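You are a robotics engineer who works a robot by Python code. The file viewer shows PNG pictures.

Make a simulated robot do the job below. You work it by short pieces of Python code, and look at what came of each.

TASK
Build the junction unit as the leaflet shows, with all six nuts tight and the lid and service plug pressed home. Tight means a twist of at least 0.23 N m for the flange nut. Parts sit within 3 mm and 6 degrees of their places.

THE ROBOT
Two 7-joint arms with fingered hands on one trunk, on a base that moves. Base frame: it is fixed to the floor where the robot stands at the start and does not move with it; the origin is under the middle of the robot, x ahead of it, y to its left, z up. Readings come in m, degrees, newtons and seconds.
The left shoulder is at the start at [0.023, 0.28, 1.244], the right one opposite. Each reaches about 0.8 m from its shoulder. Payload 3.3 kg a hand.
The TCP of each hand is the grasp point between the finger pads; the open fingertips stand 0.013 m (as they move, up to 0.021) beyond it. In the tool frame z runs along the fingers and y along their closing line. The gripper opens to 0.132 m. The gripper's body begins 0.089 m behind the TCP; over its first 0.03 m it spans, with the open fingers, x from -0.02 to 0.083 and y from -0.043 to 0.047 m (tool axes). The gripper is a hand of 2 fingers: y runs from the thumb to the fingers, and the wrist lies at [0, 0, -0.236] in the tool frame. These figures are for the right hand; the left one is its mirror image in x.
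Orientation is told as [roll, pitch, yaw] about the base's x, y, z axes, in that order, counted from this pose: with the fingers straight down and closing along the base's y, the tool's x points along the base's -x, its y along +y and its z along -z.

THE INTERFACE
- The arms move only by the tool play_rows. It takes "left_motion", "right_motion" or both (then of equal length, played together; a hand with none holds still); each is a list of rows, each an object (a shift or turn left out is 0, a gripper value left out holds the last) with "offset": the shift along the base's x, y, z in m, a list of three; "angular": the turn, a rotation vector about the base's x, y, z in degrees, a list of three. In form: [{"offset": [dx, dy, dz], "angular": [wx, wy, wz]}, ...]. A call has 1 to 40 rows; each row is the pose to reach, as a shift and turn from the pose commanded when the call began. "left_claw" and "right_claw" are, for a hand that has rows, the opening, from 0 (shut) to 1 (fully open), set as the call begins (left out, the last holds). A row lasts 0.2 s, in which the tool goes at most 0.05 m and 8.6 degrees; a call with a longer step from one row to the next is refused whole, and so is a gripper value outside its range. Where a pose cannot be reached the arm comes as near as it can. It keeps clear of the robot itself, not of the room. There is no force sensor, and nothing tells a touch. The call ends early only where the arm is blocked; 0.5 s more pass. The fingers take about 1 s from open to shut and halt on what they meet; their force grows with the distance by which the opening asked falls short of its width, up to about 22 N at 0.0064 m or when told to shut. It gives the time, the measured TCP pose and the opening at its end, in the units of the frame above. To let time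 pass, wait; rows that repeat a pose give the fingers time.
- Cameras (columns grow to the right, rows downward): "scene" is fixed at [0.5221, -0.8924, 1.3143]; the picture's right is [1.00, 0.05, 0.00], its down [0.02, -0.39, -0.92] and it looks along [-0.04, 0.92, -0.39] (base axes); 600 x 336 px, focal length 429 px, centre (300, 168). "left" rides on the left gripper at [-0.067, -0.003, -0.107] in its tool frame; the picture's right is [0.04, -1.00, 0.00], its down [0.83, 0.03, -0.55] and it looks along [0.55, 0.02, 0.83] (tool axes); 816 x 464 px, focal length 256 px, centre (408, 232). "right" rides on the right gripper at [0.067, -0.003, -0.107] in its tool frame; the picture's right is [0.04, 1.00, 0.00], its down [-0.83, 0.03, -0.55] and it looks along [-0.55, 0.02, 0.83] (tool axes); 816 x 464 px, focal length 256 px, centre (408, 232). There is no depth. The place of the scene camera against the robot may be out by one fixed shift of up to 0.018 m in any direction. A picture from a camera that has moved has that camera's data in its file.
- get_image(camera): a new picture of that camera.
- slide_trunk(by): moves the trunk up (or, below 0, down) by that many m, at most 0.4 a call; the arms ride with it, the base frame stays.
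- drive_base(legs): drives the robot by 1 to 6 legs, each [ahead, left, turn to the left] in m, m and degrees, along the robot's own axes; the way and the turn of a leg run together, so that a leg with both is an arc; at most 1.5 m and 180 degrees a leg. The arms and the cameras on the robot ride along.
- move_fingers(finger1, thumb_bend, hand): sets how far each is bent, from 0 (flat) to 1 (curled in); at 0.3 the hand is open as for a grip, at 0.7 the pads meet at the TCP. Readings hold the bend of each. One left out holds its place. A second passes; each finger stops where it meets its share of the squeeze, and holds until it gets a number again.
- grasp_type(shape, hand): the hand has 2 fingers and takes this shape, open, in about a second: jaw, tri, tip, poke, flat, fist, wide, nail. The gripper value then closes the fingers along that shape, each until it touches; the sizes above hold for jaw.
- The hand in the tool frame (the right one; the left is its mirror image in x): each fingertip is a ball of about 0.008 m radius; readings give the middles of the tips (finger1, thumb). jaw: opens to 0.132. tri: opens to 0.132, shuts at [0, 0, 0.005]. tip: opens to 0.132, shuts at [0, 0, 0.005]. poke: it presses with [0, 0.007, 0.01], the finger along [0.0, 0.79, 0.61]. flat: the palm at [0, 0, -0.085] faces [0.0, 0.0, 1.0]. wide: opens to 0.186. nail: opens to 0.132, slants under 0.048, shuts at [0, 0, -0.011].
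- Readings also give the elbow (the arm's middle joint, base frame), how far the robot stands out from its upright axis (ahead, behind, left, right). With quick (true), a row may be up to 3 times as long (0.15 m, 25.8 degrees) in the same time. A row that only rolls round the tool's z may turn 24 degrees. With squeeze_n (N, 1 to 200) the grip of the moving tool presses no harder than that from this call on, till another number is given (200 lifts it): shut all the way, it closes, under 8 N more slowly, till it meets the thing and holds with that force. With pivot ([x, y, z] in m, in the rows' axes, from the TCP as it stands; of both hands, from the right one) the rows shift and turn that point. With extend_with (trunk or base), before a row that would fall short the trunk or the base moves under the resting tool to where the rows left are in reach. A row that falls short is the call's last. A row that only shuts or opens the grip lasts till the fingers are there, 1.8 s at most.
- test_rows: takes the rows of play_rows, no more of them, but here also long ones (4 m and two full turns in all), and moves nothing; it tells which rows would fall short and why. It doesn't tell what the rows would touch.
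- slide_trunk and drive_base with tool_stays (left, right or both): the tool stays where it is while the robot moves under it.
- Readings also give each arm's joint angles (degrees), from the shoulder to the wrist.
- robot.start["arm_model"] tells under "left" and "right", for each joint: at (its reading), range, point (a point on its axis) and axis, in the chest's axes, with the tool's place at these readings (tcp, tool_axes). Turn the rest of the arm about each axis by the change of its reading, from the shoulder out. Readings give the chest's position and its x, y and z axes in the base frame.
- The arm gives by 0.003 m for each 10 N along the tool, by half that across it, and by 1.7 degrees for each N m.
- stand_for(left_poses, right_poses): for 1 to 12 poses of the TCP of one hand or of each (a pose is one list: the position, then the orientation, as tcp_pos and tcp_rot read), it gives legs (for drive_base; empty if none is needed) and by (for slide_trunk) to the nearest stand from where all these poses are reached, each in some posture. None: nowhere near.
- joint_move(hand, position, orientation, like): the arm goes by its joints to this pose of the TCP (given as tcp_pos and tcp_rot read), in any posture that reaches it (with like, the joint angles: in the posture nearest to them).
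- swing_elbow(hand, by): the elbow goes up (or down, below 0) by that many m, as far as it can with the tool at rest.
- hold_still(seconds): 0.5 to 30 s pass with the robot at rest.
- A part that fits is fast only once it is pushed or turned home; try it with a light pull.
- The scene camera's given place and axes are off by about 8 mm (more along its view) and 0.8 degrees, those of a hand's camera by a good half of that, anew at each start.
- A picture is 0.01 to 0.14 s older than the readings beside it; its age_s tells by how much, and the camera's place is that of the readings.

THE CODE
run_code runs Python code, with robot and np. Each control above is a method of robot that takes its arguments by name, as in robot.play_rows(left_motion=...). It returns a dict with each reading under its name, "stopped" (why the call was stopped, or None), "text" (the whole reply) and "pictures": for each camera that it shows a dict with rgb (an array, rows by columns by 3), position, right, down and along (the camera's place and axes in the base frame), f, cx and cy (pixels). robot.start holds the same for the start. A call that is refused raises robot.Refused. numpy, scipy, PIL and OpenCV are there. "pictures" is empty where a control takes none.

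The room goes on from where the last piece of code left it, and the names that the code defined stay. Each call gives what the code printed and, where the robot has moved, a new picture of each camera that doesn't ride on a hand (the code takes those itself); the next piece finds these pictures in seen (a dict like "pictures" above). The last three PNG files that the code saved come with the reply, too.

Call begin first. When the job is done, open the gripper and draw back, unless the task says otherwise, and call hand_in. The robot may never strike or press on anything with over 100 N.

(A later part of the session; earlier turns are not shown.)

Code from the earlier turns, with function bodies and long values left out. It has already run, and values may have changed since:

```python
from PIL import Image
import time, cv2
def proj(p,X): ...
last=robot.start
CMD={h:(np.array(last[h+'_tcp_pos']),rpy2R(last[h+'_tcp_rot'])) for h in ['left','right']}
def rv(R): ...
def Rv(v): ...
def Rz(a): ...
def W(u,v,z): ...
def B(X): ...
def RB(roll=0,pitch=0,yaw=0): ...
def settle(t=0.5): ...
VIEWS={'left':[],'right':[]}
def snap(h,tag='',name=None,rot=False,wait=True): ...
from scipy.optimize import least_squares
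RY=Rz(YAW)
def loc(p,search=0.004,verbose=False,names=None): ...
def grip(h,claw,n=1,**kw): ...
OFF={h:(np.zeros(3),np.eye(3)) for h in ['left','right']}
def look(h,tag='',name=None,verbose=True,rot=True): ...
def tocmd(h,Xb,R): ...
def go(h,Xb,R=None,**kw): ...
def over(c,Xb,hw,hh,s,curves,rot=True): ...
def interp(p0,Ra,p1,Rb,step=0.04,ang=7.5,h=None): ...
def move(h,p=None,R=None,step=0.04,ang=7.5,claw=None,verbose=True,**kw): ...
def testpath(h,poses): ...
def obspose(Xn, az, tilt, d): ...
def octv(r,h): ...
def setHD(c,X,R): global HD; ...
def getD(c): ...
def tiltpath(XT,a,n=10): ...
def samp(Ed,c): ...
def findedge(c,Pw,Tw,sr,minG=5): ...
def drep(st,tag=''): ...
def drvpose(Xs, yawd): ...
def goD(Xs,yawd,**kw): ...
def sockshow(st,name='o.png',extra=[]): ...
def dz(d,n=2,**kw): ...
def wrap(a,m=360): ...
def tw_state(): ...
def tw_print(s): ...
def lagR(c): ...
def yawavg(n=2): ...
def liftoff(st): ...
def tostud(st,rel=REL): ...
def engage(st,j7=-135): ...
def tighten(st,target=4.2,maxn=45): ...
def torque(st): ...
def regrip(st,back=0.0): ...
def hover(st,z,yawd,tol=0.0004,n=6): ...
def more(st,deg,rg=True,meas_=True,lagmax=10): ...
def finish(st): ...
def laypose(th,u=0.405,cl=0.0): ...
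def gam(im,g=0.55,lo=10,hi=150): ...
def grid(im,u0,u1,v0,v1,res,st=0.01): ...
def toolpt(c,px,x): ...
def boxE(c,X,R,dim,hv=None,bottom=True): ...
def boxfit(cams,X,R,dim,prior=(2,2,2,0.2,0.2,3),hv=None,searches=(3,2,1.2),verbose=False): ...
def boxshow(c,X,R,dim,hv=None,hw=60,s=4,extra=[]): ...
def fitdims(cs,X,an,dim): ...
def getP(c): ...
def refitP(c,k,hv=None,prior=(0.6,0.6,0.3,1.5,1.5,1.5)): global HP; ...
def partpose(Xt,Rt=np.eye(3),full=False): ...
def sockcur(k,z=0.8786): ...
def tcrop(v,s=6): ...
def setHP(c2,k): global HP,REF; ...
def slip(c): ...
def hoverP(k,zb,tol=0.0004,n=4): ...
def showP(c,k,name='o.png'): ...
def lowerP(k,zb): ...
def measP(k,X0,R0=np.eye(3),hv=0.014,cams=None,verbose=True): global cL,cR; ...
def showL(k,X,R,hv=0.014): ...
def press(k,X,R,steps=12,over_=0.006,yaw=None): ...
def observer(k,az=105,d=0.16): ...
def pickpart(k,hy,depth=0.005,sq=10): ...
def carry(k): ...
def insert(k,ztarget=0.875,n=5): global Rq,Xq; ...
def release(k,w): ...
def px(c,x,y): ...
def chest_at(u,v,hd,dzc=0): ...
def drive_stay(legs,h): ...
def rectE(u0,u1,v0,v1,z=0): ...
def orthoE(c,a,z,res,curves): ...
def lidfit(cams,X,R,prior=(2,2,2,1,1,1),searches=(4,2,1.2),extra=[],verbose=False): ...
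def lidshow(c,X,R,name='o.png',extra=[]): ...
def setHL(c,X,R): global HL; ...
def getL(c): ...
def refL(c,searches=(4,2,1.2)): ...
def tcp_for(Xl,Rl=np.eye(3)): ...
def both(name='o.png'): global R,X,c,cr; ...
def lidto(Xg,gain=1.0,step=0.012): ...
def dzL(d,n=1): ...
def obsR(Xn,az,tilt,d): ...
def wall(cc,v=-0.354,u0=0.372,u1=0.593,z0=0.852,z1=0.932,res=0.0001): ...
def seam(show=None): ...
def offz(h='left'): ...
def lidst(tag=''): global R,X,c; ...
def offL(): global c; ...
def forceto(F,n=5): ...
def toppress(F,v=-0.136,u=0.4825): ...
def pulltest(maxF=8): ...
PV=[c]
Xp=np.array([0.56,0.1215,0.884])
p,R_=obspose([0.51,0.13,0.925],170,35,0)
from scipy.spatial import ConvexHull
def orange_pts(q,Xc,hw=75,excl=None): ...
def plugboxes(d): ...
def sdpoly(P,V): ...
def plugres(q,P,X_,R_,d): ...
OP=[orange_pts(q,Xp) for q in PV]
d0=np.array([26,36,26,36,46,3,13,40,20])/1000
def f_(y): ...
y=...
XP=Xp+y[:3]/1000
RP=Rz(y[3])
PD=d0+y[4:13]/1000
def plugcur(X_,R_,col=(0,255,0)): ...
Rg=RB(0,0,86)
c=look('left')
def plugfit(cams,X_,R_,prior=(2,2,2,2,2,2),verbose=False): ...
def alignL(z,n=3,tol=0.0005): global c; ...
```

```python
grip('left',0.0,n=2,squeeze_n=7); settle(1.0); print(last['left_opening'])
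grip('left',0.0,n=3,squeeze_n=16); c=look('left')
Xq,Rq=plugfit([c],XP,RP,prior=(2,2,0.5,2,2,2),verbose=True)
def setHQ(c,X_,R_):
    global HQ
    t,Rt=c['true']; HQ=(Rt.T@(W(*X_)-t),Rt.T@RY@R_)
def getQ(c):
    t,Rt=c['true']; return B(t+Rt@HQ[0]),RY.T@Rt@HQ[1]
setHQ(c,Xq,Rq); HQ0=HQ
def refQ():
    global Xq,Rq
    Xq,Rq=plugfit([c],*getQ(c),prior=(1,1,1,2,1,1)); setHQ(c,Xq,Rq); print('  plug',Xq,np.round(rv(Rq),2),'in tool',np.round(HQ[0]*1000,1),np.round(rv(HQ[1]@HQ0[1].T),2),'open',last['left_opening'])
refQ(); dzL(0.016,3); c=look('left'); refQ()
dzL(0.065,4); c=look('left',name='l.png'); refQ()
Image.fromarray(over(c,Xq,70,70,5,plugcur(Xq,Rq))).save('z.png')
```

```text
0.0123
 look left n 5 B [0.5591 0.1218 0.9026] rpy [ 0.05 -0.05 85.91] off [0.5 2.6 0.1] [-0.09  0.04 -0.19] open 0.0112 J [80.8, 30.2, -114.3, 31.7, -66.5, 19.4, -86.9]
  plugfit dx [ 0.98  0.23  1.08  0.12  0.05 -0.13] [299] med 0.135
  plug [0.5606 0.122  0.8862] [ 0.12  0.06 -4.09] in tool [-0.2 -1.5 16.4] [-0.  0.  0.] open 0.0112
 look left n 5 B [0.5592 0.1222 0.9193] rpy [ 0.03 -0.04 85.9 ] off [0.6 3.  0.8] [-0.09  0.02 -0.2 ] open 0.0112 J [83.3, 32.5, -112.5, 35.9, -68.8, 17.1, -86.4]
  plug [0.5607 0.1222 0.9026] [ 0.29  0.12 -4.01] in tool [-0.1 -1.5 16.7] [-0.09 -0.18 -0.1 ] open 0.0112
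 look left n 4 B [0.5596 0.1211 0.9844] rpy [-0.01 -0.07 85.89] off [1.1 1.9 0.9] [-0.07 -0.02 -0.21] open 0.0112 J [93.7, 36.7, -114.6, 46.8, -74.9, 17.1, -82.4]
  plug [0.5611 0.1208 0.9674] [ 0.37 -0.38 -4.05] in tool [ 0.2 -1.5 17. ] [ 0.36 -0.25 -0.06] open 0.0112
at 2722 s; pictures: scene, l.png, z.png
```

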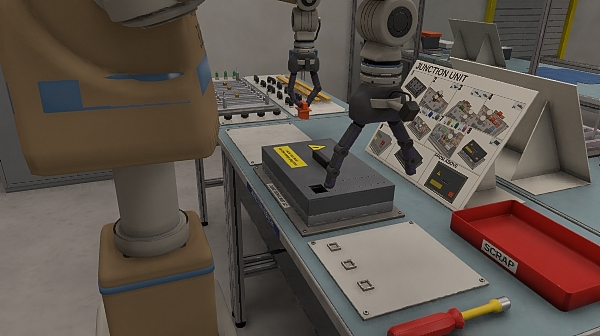

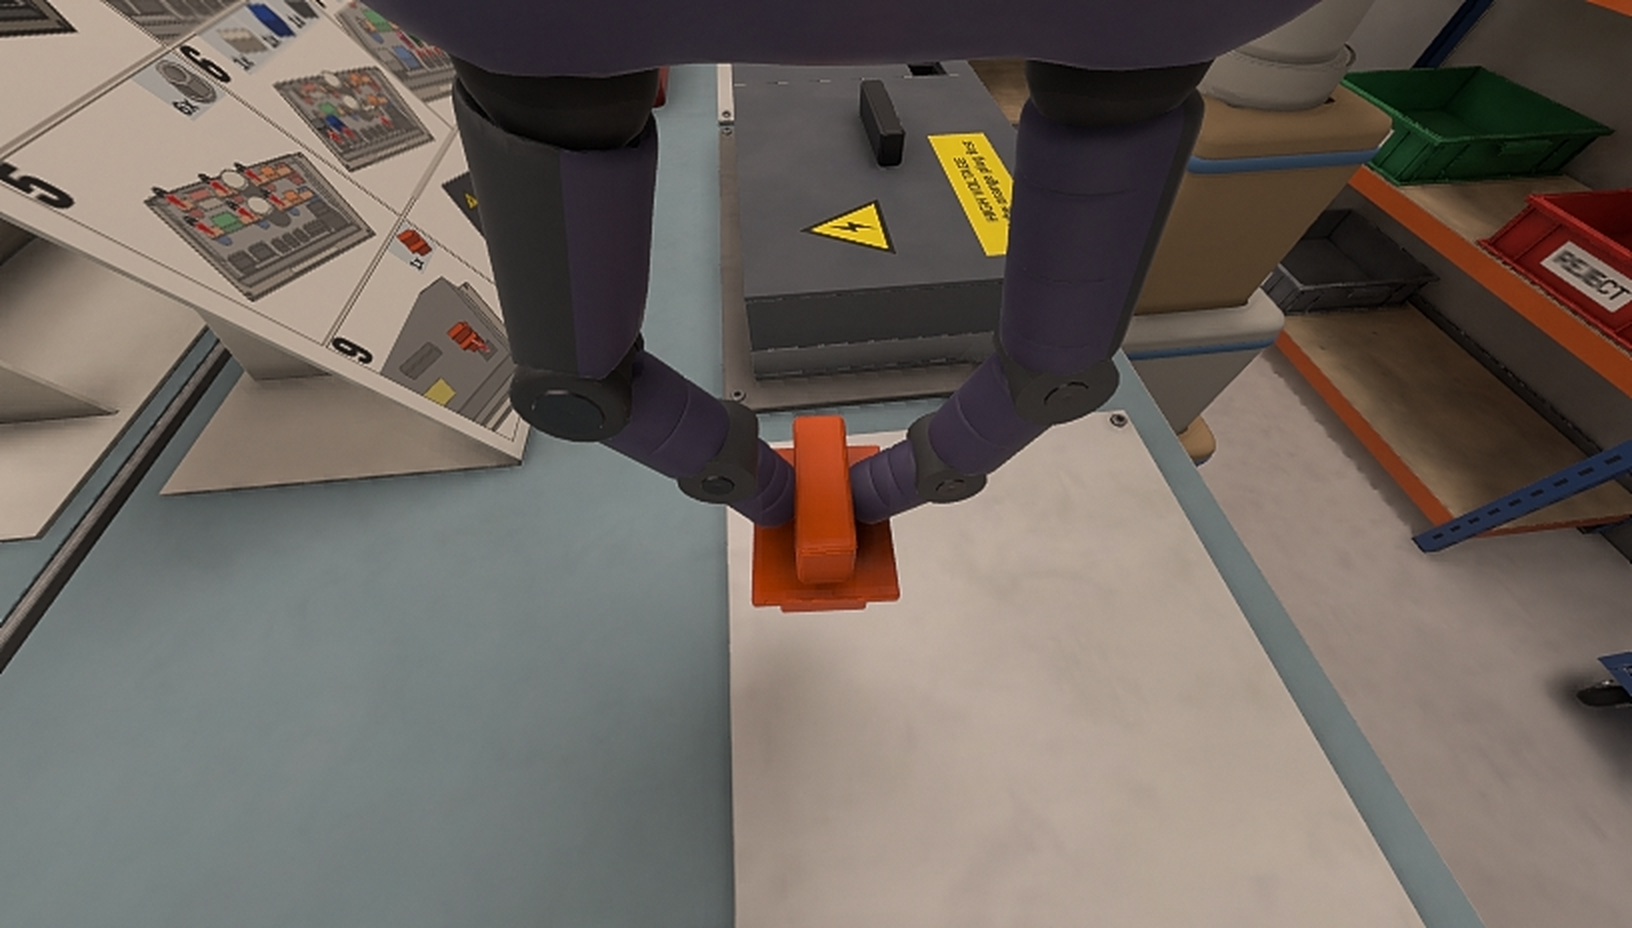

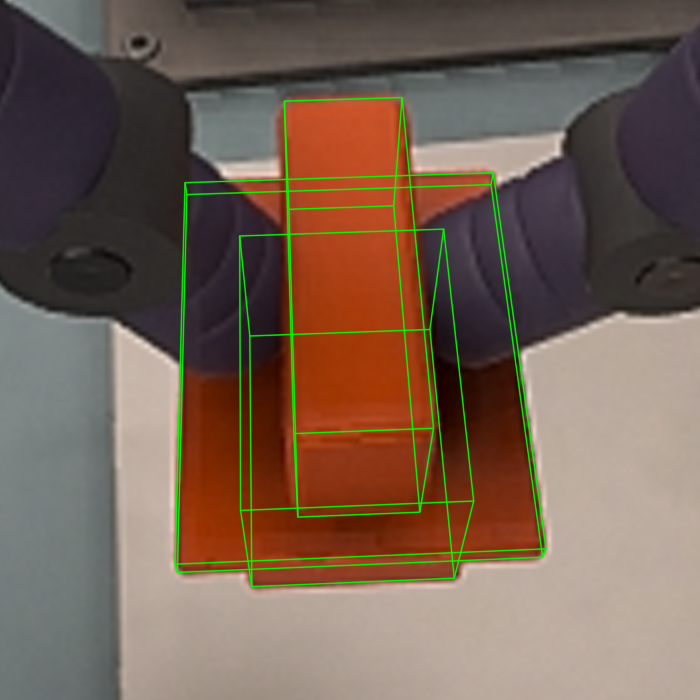

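```python
def tcpQ(Xl,Rl=np.eye(3)):
    Rn=RY@Rl@HQ[1].T
    return np.array(Xl)-B(Rn@HQ[0]),Rn
SK=np.array([0.4204,-0.3160])
p,R_=obsR([0.425,-0.40,0.95],-90,35,0)
testpath('right',interp(*CMD['right'],*tocmd('right',p,R_),0.04,7,'right'))
T1,Rn=tcpQ([0.53,0.06,0.995]); T2,_=tcpQ([0.43,-0.25,0.995]); T3,_=tcpQ([*SK,0.97]); T4,_=tcpQ([*SK,0.905])
path=[]; a=CMD['left']
for T in (T1,T2,T3,T4):
    b=tocmd('left',T,Rn); path+=interp(*a,*b,0.04,7,'left'); a=b
testpath('left',path); print(last['left_joint angles'],last['left_elbow'],last['trunk travel left (down, up)'])
```

```text
every row is in reach
right fingertips at the last pose, as now bent (base frame): [[0.487, -0.213, 0.945], [0.622, -0.151, 0.945]]
every row is in reach
left fingertips at the last pose, as now bent (base frame): [[0.502, -0.113, 0.916], [0.525, -0.102, 0.917]]
[93.7, 36.7, -114.6, 46.8, -74.9, 17.1, -82.4] [0.2799, 0.2356, 1.3307] [-0.609, 0.152]
at 2722 s; pictures: scene
```

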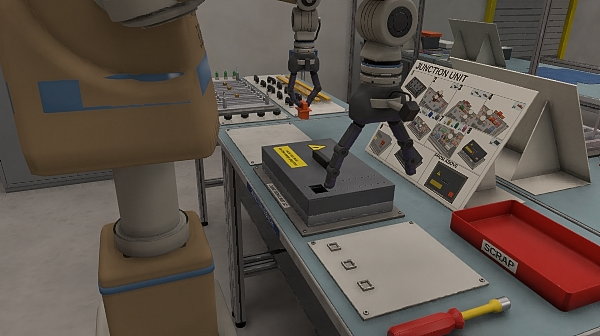

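```python
go('left',T1,Rn,step=0.03); go('left',T2,Rn,step=0.03); c=look('left'); refQ()
T3,Rn=tcpQ([*SK,0.97]); go('left',T3,Rn,step=0.02); c=look('left',name='l.png'); refQ()
p,R_=obsR([0.425,-0.405,0.955],-90,35,0); go('right',p,R_); cr=look('right',name='r.png')
c=look('left'); refQ()
Xb_,Rb_=plugfit([c,cr],Xq,Rq,verbose=True); print(Xb_,rv(Rb_))
HOLE=[(rectE(0.4057,0.4344,-0.3354,-0.2967,0.9231),(255,255,0))]
Image.fromarray(np.hstack([over(q,Xb_-[0,0,0.02],70,80,5,plugcur(Xb_,Rb_)+HOLE) for q in (c,cr)])).save('z.png')
```

```text
look left n 2 B [ 0.4251 -0.2495  1.0109] rpy [ 0.19  0.38 89.89] off [-2.4  2.1 -0.2] [-0.13 -0.19 -0.26] open 0.0116 J [103.2, 5.2, -109.3, 102.3, -69.3, 8.8, 6.3]
  plug [ 0.427  -0.249   0.9954] [ 0.13 -1.24  0.58] in tool [-0.5 -1.9 15.5] [ 1.44 -0.44 -0.69] open 0.0116
 look left n 2 B [ 0.4215 -0.3159  0.9854] rpy [ 1.36  0.32 89.5 ] off [ 0.2  2.6 -0.3] [ 0.06 -0.26 -0.08] open 0.0116 J [98.9, -8.0, -110.2, 87.2, -68.6, 10.7, 4.8]
  plug [ 0.4231 -0.315   0.9702] [ 1.15 -1.76  0.38] in tool [-0.9 -2.  15.2] [ 3.12 -1.4  -0.9 ] open 0.0116
 look right n 8 B [ 0.4262 -0.405   0.9535] rpy [  0.09 -34.95  89.65] off [ 1.4  1.  -1. ] [ 0.14  0.32 -0.09] open 0.1321 J [83.3, 33.2, -110.8, 108.5, -34.8, -2.2, -20.4]
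 look left n 2 B [ 0.4215 -0.3161  0.9854] rpy [ 1.35  0.31 89.5 ] off [ 0.2  2.4 -0.3] [ 0.07 -0.26 -0.09] open 0.0116 J [98.9, -8.0, -110.2, 87.2, -68.6, 10.6, 4.8]
  plug [ 0.4231 -0.3152  0.9701] [ 1.05 -1.88  0.39] in tool [-0.9 -2.  15.2] [ 3.24 -1.29 -0.9 ] open 0.0116
  plugfit dx [-0.24 -0.46 -0.97  0.3   3.18 -1.31] [299, 316] med 0.4
[ 0.4229 -0.3157  0.9692] [ 1.342   1.2819 -0.9573]
at 2732 s; pictures: scene, l.png, r.png, z.png
```

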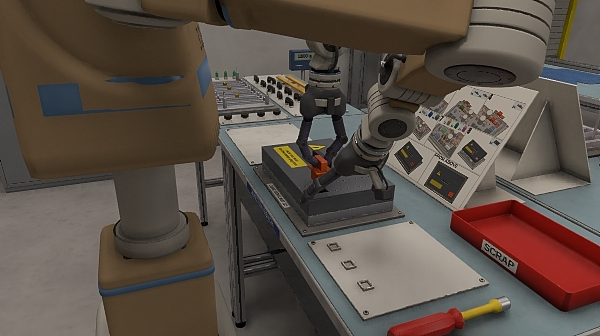

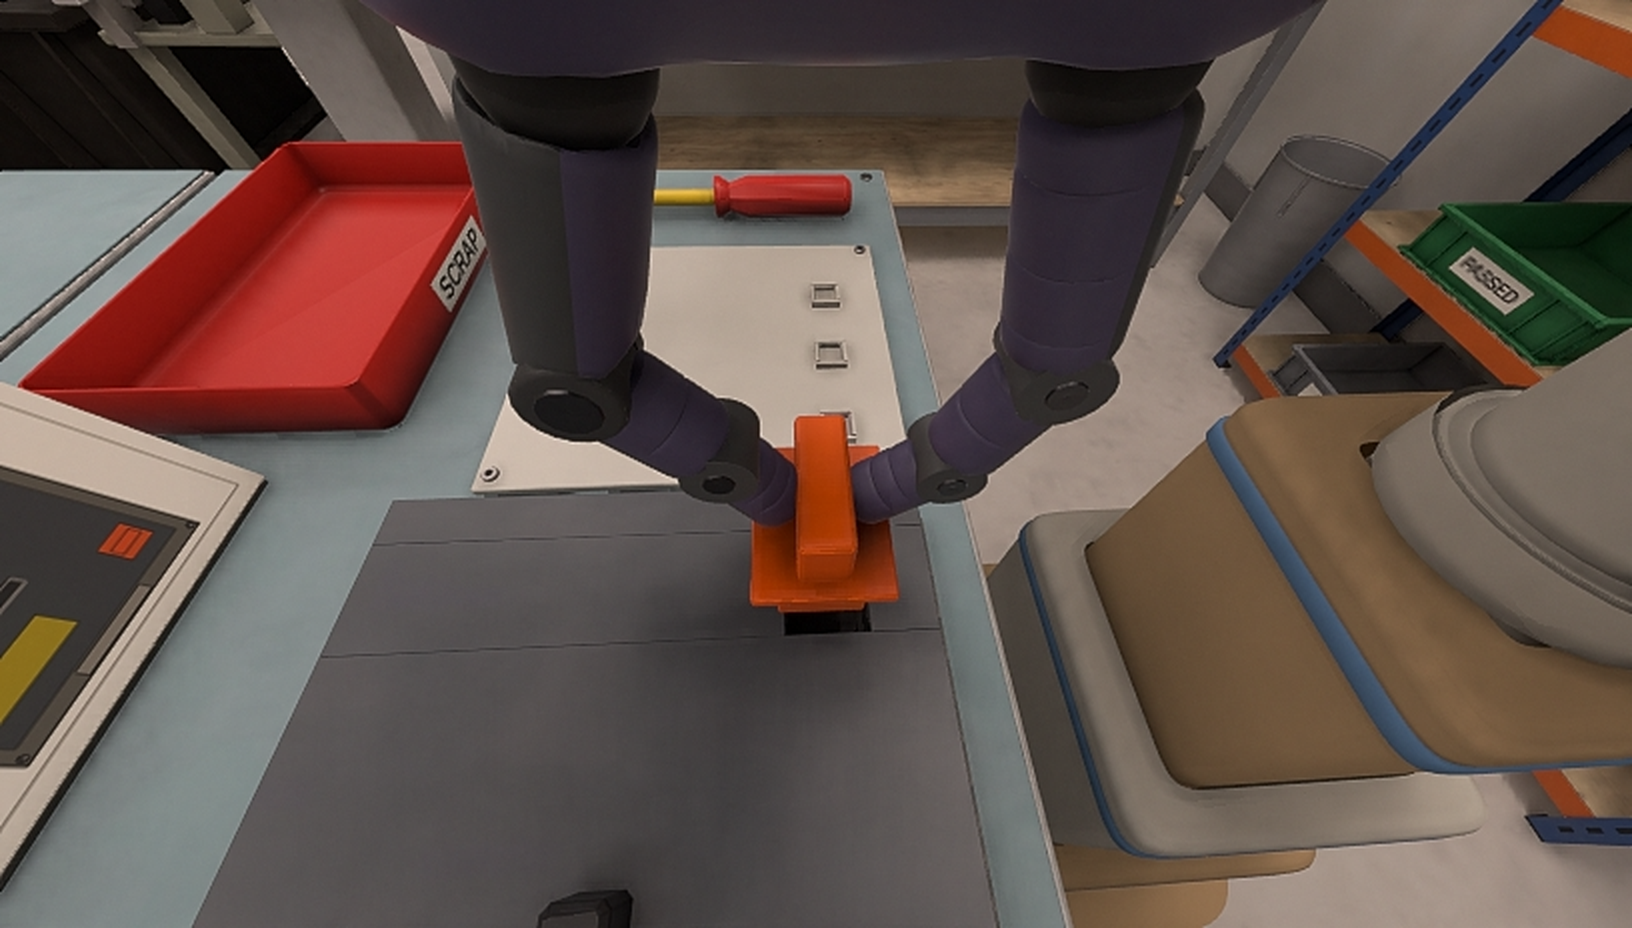

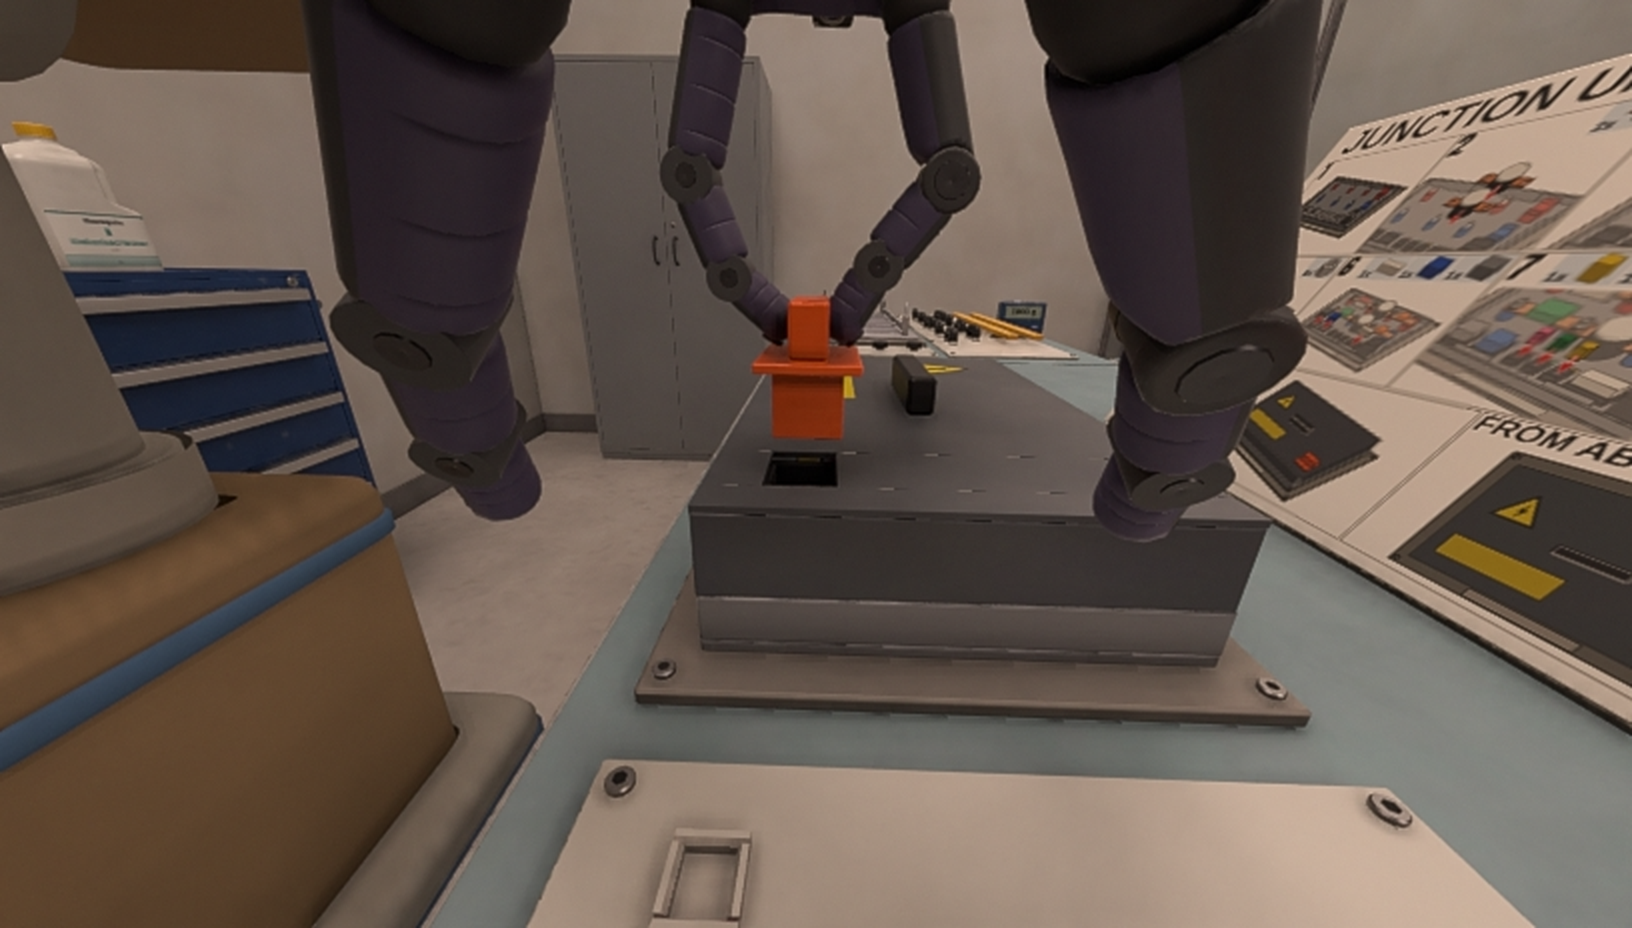

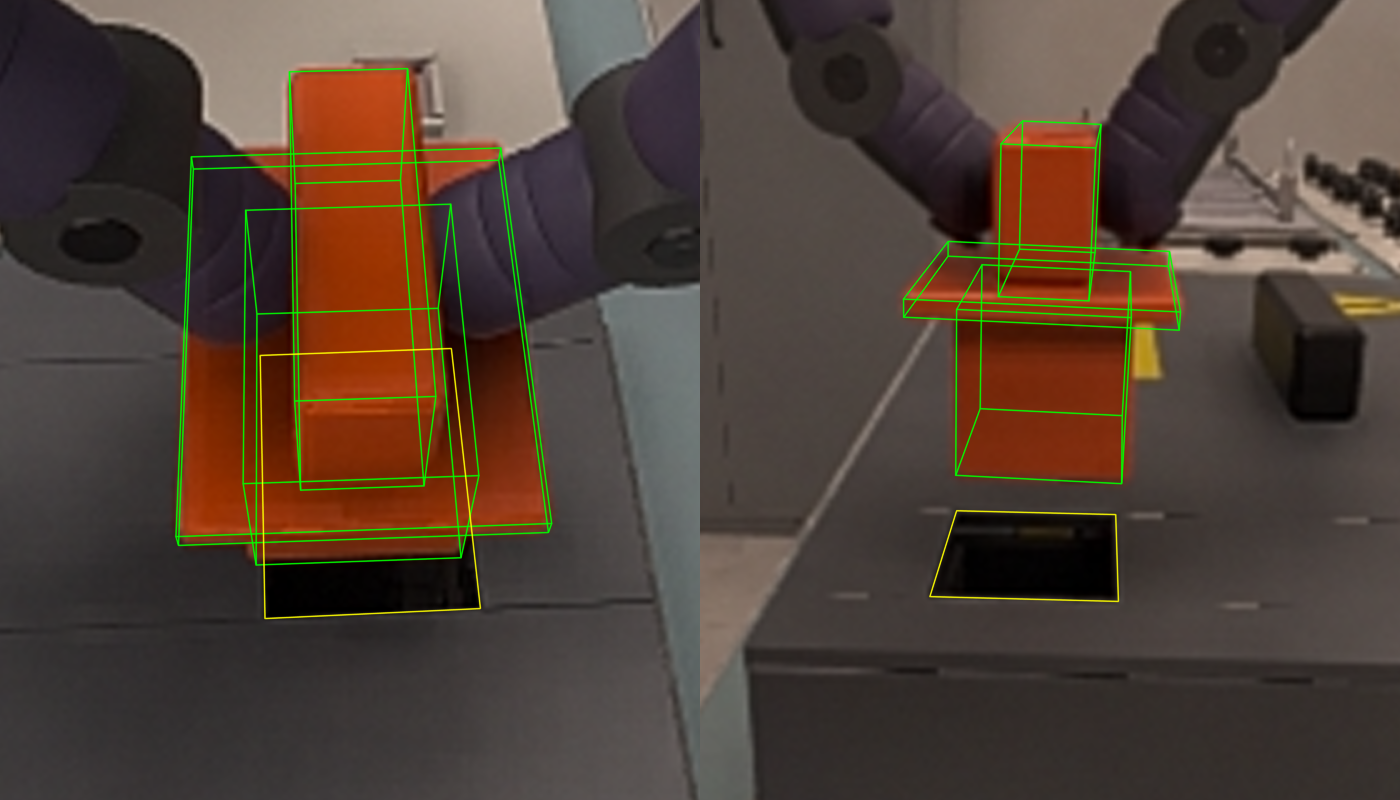

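```python
def orange_pts(q,Xc,hw=75):
    w=proj(q,W(*Xc)); x0=int(max(0,w[0]-hw)); y0=int(max(0,w[1]-hw)); im=q['rgb'][y0:int(w[1]+hw),x0:int(w[0]+hw)].astype(np.float32)
    a=im[...,0]*0.9-im[...,1]; am=cv2.dilate(cv2.blur(a,(2,2)) if False else a,np.ones((5,5),np.uint8))
    s=4; a=cv2.resize(a,None,fx=s,fy=s,interpolation=cv2.INTER_LINEAR); am=cv2.resize(am,None,fx=s,fy=s,interpolation=cv2.INTER_LINEAR)
    red=cv2.resize(((im[...,1]<0.62*im[...,0])|(im[...,0]<150)).astype(np.float32),None,fx=s,fy=s)
    yel=cv2.dilate(((im[...,1]>0.7*im[...,0])&(im[...,2]<0.45*im[...,1])&(im[...,1]>70)).astype(np.uint8),np.ones((5,5),np.uint8))
    m=((a>0.48*am)&(a>18)).astype(np.uint8); m=cv2.morphologyEx(m,cv2.MORPH_CLOSE,np.ones((9,9),np.uint8))
    n,lab,st,ce=cv2.connectedComponentsWithStats(m)
    k=lab[int((w[1]-y0)*s),int((w[0]-x0)*s)] or 1+np.argmax(st[1:,4]); cs,_=cv2.findContours((lab==k).astype(np.uint8),cv2.RETR_EXTERNAL,cv2.CHAIN_APPROX_NONE)
    P=max(cs,key=len)[::3,0].astype(float); P=P[yel[(P[:,1]/s).astype(int),(P[:,0]/s).astype(int)]==0]; P=(P+0.5)/s+[x0,y0]
    return P[(P[:,1]<462)&(P[:,1]>2)]
OP=[orange_pts(q,Xp) for q in PV]
for fs in (3,1): s=least_squares(f_,y,loss='soft_l1',f_scale=fs); y=s.x
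XP=Xp+y[:3]/1000; RP=Rz(y[3]); PD=d0+y[4:13]/1000; print(XP,y[3],np.round(PD*1000,1),'bottom',XP[2]-PD[2]-PD[5])
HQ=(np.array([0,-0.0015,0.0168]),HQ0[1])
for q in VIEWS['left'][-6:]:
    q=loc(q); Xa,Ra=plugfit([q],*getQ(q),prior=(1,1,1,2,1,1),verbose=True)
Xa,Ra=plugfit([cr],*getQ(c),prior=(2,1,2,1,2,0.5),verbose=True); print('right',Xa,rv(Ra))
Xb_,Rb_=plugfit([c,cr],*getQ(c),verbose=True); print(Xb_,rv(Rb_))
Image.fromarray(np.hstack([over(q,Xb_-[0,0,0.02],70,80,5,plugcur(Xb_,Rb_)+HOLE) for q in (c,cr)])).save('z.png')
```

```text
[0.5596 0.1217 0.8852] -3.9374612851780655 [25.1 35.5 25.1 37.8 47.7  2.7 12.7 38.8 20.3] bottom 0.8574929545199024
  plugfit dx [-0.04  0.25  0.63 -0.12 -0.06 -0.1 ] [299] med 0.12
  plugfit dx [ 0.01  0.17  0.44 -0.08  0.03 -0.03] [296] med 0.145
  plugfit dx [ 0.02 -0.25 -0.13 -0.26 -0.22  0.08] [293] med 0.165
  plugfit dx [ 0.23  0.07  0.75 -0.17 -2.    0.46] [295] med 0.125
  plugfit dx [ 0.28  0.16  0.8   0.22 -2.07  0.34] [297] med 0.135
  plugfit dx [ 0.28  0.19  0.83  0.08 -2.11  0.4 ] [296] med 0.13
  plugfit dx [ 0.2  -0.33  1.1   0.52 -2.33 -2.11] [251] med 0.21
right [ 0.4228 -0.3165  0.9696] [ 0.3214 -0.9603 -2.62  ]
  plugfit dx [ 0.15  0.19  0.93  0.28 -1.43 -0.22] [296, 251] med 0.22
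[ 0.4228 -0.316   0.9695] [ 0.058  -0.0681 -0.7327]
at 2732 s; pictures: z.png
```

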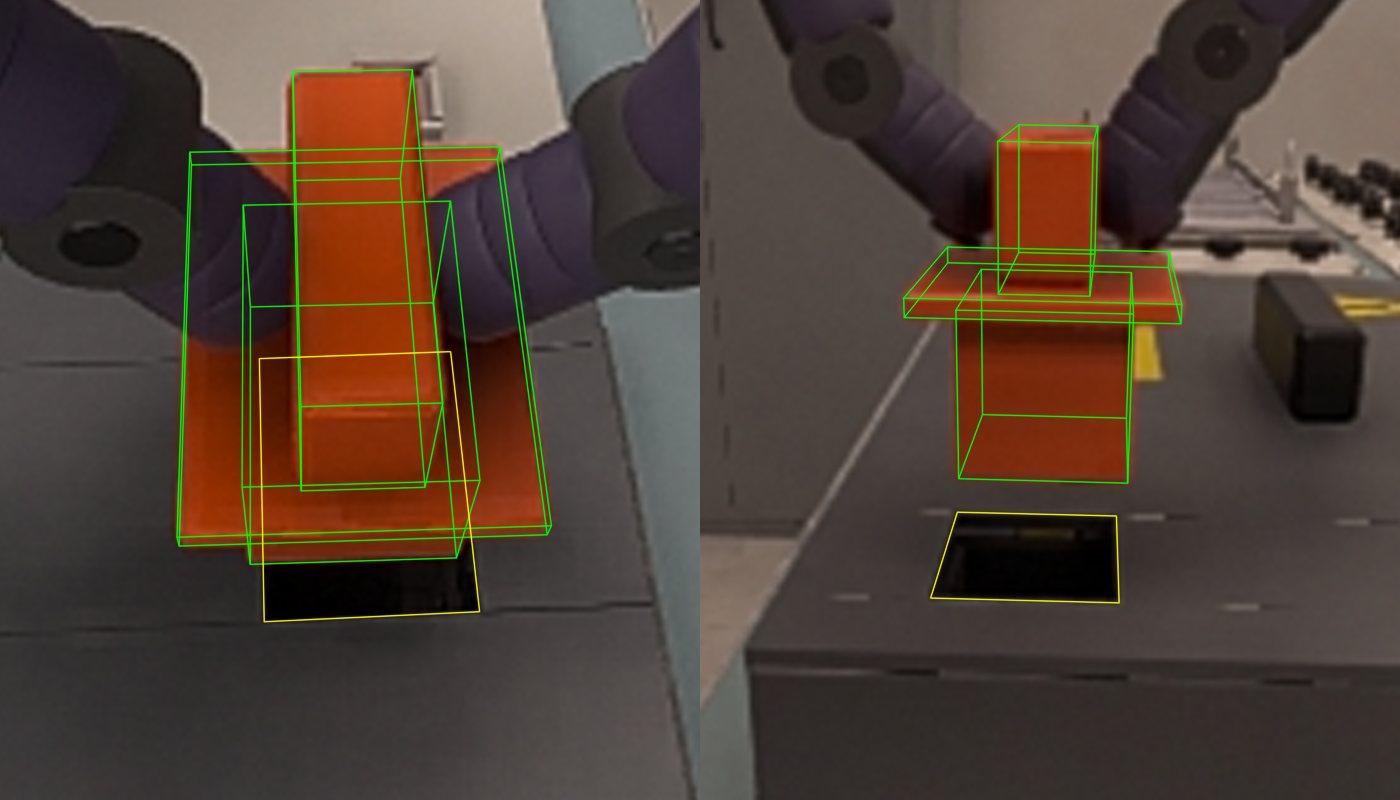

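```python
setHQ(c,Xb_,Rv(np.array([0.1,-0.5,-0.2])))
def bothQ(show=True):
    global c,cr,Xq,Rq
    c=look('left',verbose=False); cr=loc(snap('right',wait=False))
    X0,R0_=getQ(c); Xq,Rq=plugfit([c,cr],X0,R0_,prior=(1,1,1,0.5,0.5,0.3)); setHQ(c,Xq,Rq)
    Xr,_=plugfit([cr],Xq,Rq,prior=(1,0.1,1,0.1,0.3,0.1))
    bot=Xq+Rq@np.array([0,0,-PD[2]-PD[5]])
    print('  plug',Xq,np.round(rv(Rq),2),'bottom',bot,'right',Xr,'in tool',np.round(HQ[0]*1000,1),'off',np.round(B(OFF['left'][0])*1000,1),'n',c['n'],cr['n'],'open',last['left_opening'])
    if show: Image.fromarray(np.hstack([over(q,Xq-[0,0,0.015],70,80,5,plugcur(Xq,Rq)+HOLE) for q in (c,cr)])).save('z.png')
def plugto(z,gain=0.7,step=0.005,rot=True):
    d=np.array([*SK,z])-Xq; d[:2]*=gain; p,Rc=CMD['left']; w=RY@Rv(-rv(Rq)*gain*rot)@RY.T; lever=W(*Xq)-c['true'][0]
    move('left',p+W(*d)-(w@lever-lever),w@Rc,step=step,ang=2,verbose=False)
bothQ(); plugto(0.958,gain=0.9); bothQ(); plugto(0.954,gain=0.6); bothQ()
```

```text
plug [ 0.4228 -0.316   0.9695] [ 0.09 -0.02 -0.7 ] bottom [ 0.4228 -0.3159  0.9417] right [ 0.4225 -0.316   0.9695] in tool [-0.2 -1.6 15.9] off [ 0.2  2.4 -0.3] n 2 8 open 0.0116
  plug [ 0.4197 -0.316   0.9574] [-0.02  0.02 -0.18] bottom [ 0.4196 -0.316   0.9297] right [ 0.4195 -0.3182  0.9581] in tool [ 0.  -1.7 16.2] off [-0.7  2.7 -0.6] n 3 8 open 0.0116
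  plug [ 0.4207 -0.3159  0.9544] [0.17 0.26 0.38] bottom [ 0.4206 -0.3159  0.9267] right [ 0.4207 -0.318   0.955 ] in tool [ 0.2 -1.7 16.6] off [-0.1  2.9  0.2] n 2 8 open 0.0116
at 2735 s; pictures: scene, z.png
```

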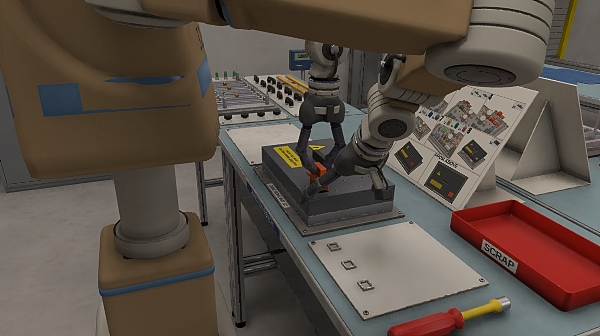

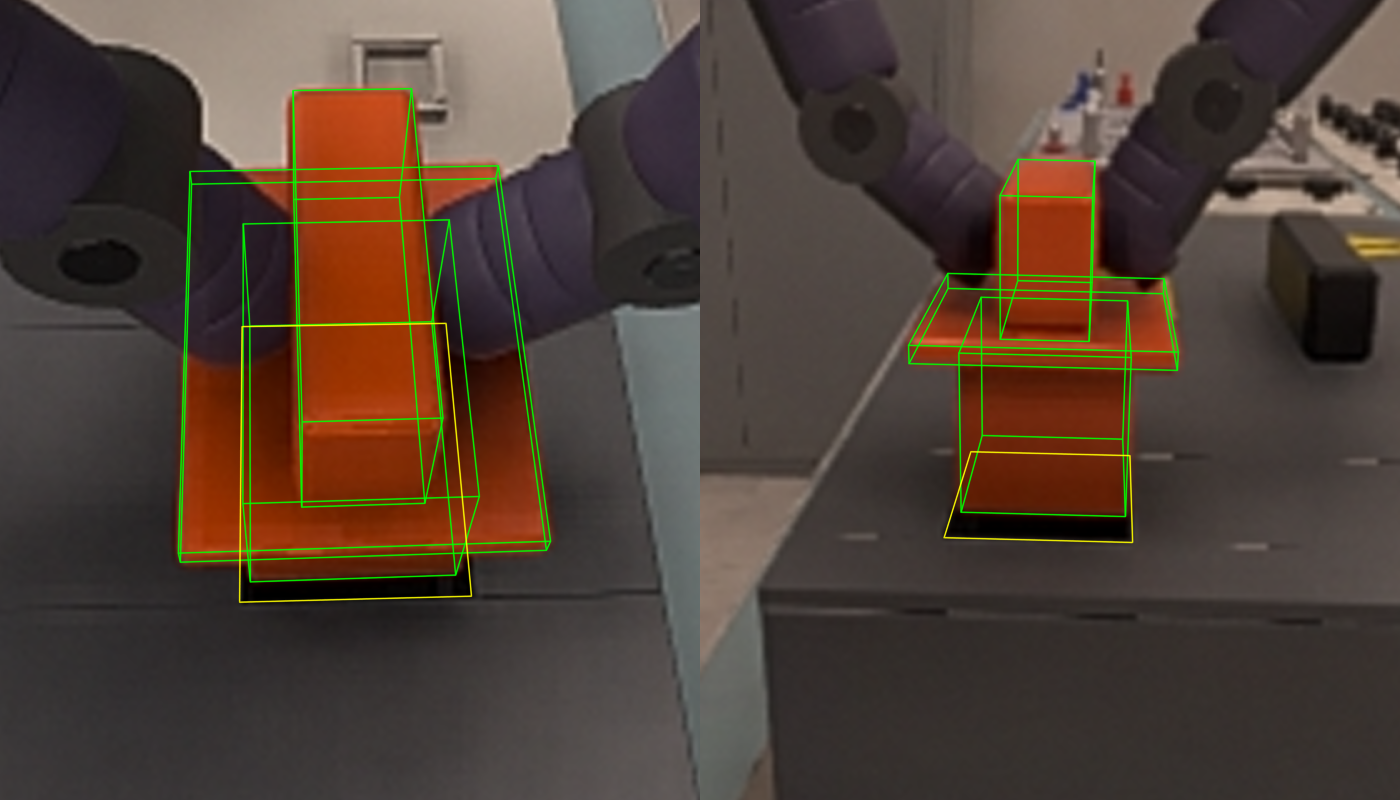

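```python
PD0=PD.copy(); o0=OFF['left'][0][2]*1000
for i in range(10):
    zt=max(Xq[2]-0.003,0.9265)
    plugto(zt,gain=0.4 if Xq[2]>0.943 else 0.0,step=0.0015,rot=False)
    PD=PD0.copy(); PD[2]=min(PD0[2],max(0.0005,zt-PD0[5]-0.9222)); bothQ()
    f=(OFF['left'][0][2]*1000-o0)/0.3; print('     force ~',round(f,1))
    if f>5.5 or HQ[0][2]<0.0148 or Xq[2]<0.927: break
```

```text
plug [ 0.421  -0.3156  0.9519] [0.07 0.45 0.4 ] bottom [ 0.4208 -0.3156  0.9242] right [ 0.4211 -0.3178  0.9526] in tool [ 0.1 -1.7 16.4] off [0.3 3.1 0.4] n 3 8 open 0.0116
     force ~ 1.0
  plug [ 0.4206 -0.3154  0.9486] [0.19 0.17 0.46] bottom [ 0.4206 -0.3153  0.9219] right [ 0.4205 -0.3154  0.9486] in tool [-0.2 -1.7 16. ] off [ 0.2  3.2 -0.3] n 2 8 open 0.0116
     force ~ -1.4
  plug [ 0.421  -0.3155  0.9456] [1.67 0.18 0.4 ] bottom [ 0.4209 -0.3148  0.9222] right [ 0.4208 -0.3155  0.9454] in tool [-0.4 -1.7 16. ] off [ 0.6  3.1 -0.2] n 3 8 open 0.0116
     force ~ -1.4
  plug [ 0.4202 -0.3156  0.9433] [ 1.6 -0.4  0.4] bottom [ 0.4204 -0.315   0.9229] right [ 0.4204 -0.3202  0.9444] in tool [-0.1 -1.8 16.5] off [-0.   3.6  1. ] n 1 8 open 0.0116
     force ~ 2.8
  plug [ 0.4205 -0.3161  0.9399] [-1.11  0.27 -0.29] bottom [ 0.4204 -0.3164  0.9219] right [ 0.4201 -0.3161  0.94  ] in tool [-0.4 -1.8 15.6] off [ 0.2  2.9 -0.2] n 1 8 open 0.0116
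     force ~ -1.3
  plug [ 0.4202 -0.316   0.9367] [-0.62 -0.09  0.21] bottom [ 0.4202 -0.3162  0.922 ] right [ 0.4201 -0.316   0.9367] in tool [-0.1 -1.8 16. ] off [-0.1  3.3 -0.1] n 2 8 open 0.0116
     force ~ -0.7
  plug [ 0.4207 -0.3162  0.9338] [-0.56  0.14  0.43] bottom [ 0.4207 -0.3163  0.9223] right [ 0.4207 -0.3162  0.9337] in tool [ 0.1 -1.7 16.4] off [0.6 3.3 0.4] n 3 8 open 0.0116
     force ~ 0.7
  plug [ 0.42   -0.3164  0.9312] [-0.06 -0.9   0.24] bottom [ 0.4201 -0.3164  0.9226] right [ 0.4199 -0.3164  0.9307] in tool [-0.4 -1.9 15.7] off [-0.4  2.7  0. ] n 2 8 open 0.0116
     force ~ -0.4
  plug [ 0.4199 -0.3162  0.9282] [-0.46 -0.78  0.23] bottom [ 0.42   -0.3162  0.9222] right [ 0.4199 -0.3162  0.9281] in tool [ 0.1 -1.9 16.3] off [-0.5  3.3  0.7] n 2 8 open 0.0116
     force ~ 1.8
  plug [ 0.4199 -0.3166  0.9268] [-0.34 -0.37  0.38] bottom [ 0.42   -0.3166  0.9225] right [ 0.42   -0.3166  0.9268] in tool [ 0.2 -1.9 16.4] off [-0.4  3.   1.1] n 3 8 open 0.0116
     force ~ 3.0
at 2748 s; pictures: scene, z.png
```

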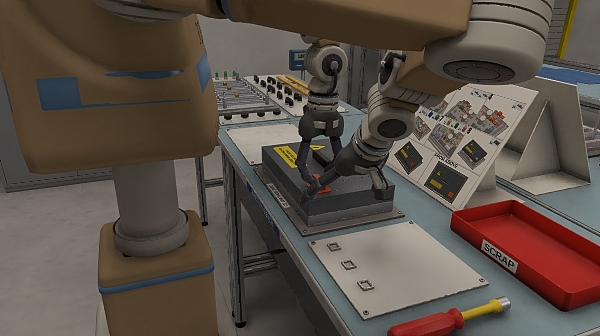

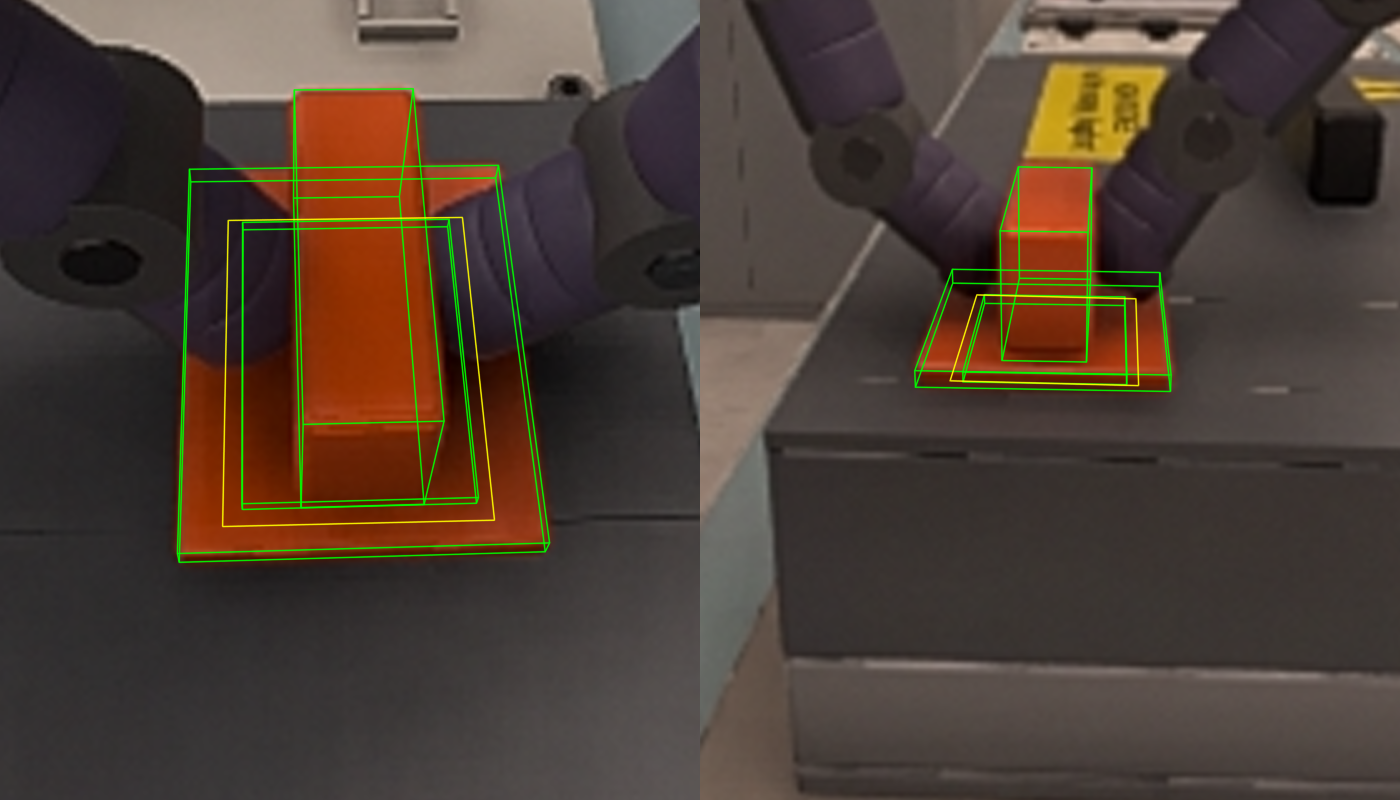

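```python
PD=PD0.copy(); PD[2]=0.0005
for i in range(3):
    dzL(-0.001); bothQ(); f=(OFF['left'][0][2]*1000-o0)/0.3; print('     force ~',round(f,1))
    if f>7: break
grip('left',0.3,n=3); dzL(0.04,4); c=look('left',name='l.png')
cr=loc(snap('right',wait=False)); Xq,Rq=plugfit([c,cr],Xq,Rq,prior=(1,1,1,0.5,0.5,0.5)); print(Xq,rv(Rq))
Image.fromarray(np.hstack([over(q,Xq,70,80,5,plugcur(Xq,Rq)) for q in (c,cr)])).save('z.png')
pth=interp(*CMD['left'],*tocmd('left',np.array([*Xq[:2],0.975]),RB(0,0,180)),0.04,7,'left'); testpath('left',pth+interp(*pth[-1],pth[-1][0]-[0,0,0.03],pth[-1][1],0.01,7,'left'))
```

```text
plug [ 0.4202 -0.3165  0.927 ] [-0.27 -0.37  0.39] bottom [ 0.4203 -0.3165  0.9238] right [ 0.42   -0.3165  0.9258] in tool [ 0.  -1.8 16.1] off [-0.   2.9  2. ] n 3 8 open 0.0117
     force ~ 6.0
  plug [ 0.4202 -0.3164  0.927 ] [-0.25 -0.45  0.4 ] bottom [ 0.4203 -0.3165  0.9239] right [ 0.4201 -0.3165  0.926 ] in tool [ 0.2 -1.7 15.9] off [-0.   3.1  2.8] n 1 8 open 0.0121
     force ~ 8.8
 look left n 3 B [ 0.4187 -0.317   0.9794] rpy [ 1.78  0.49 90.46] off [-0.3  2.2 -0.8] [-0.04  0.16  0.14] open 0.0417 J [97.0, -8.2, -111.1, 86.5, -67.6, 9.5, 5.4]
[ 0.4203 -0.3162  0.9274] [ 0.73   -0.247   0.0936]
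every row is in reach
left fingertips at the last pose, as now bent (base frame): [[0.527, -0.133, 0.941], [0.503, -0.082, 0.942]]
at 2753 s; pictures: scene, l.png, z.png
```

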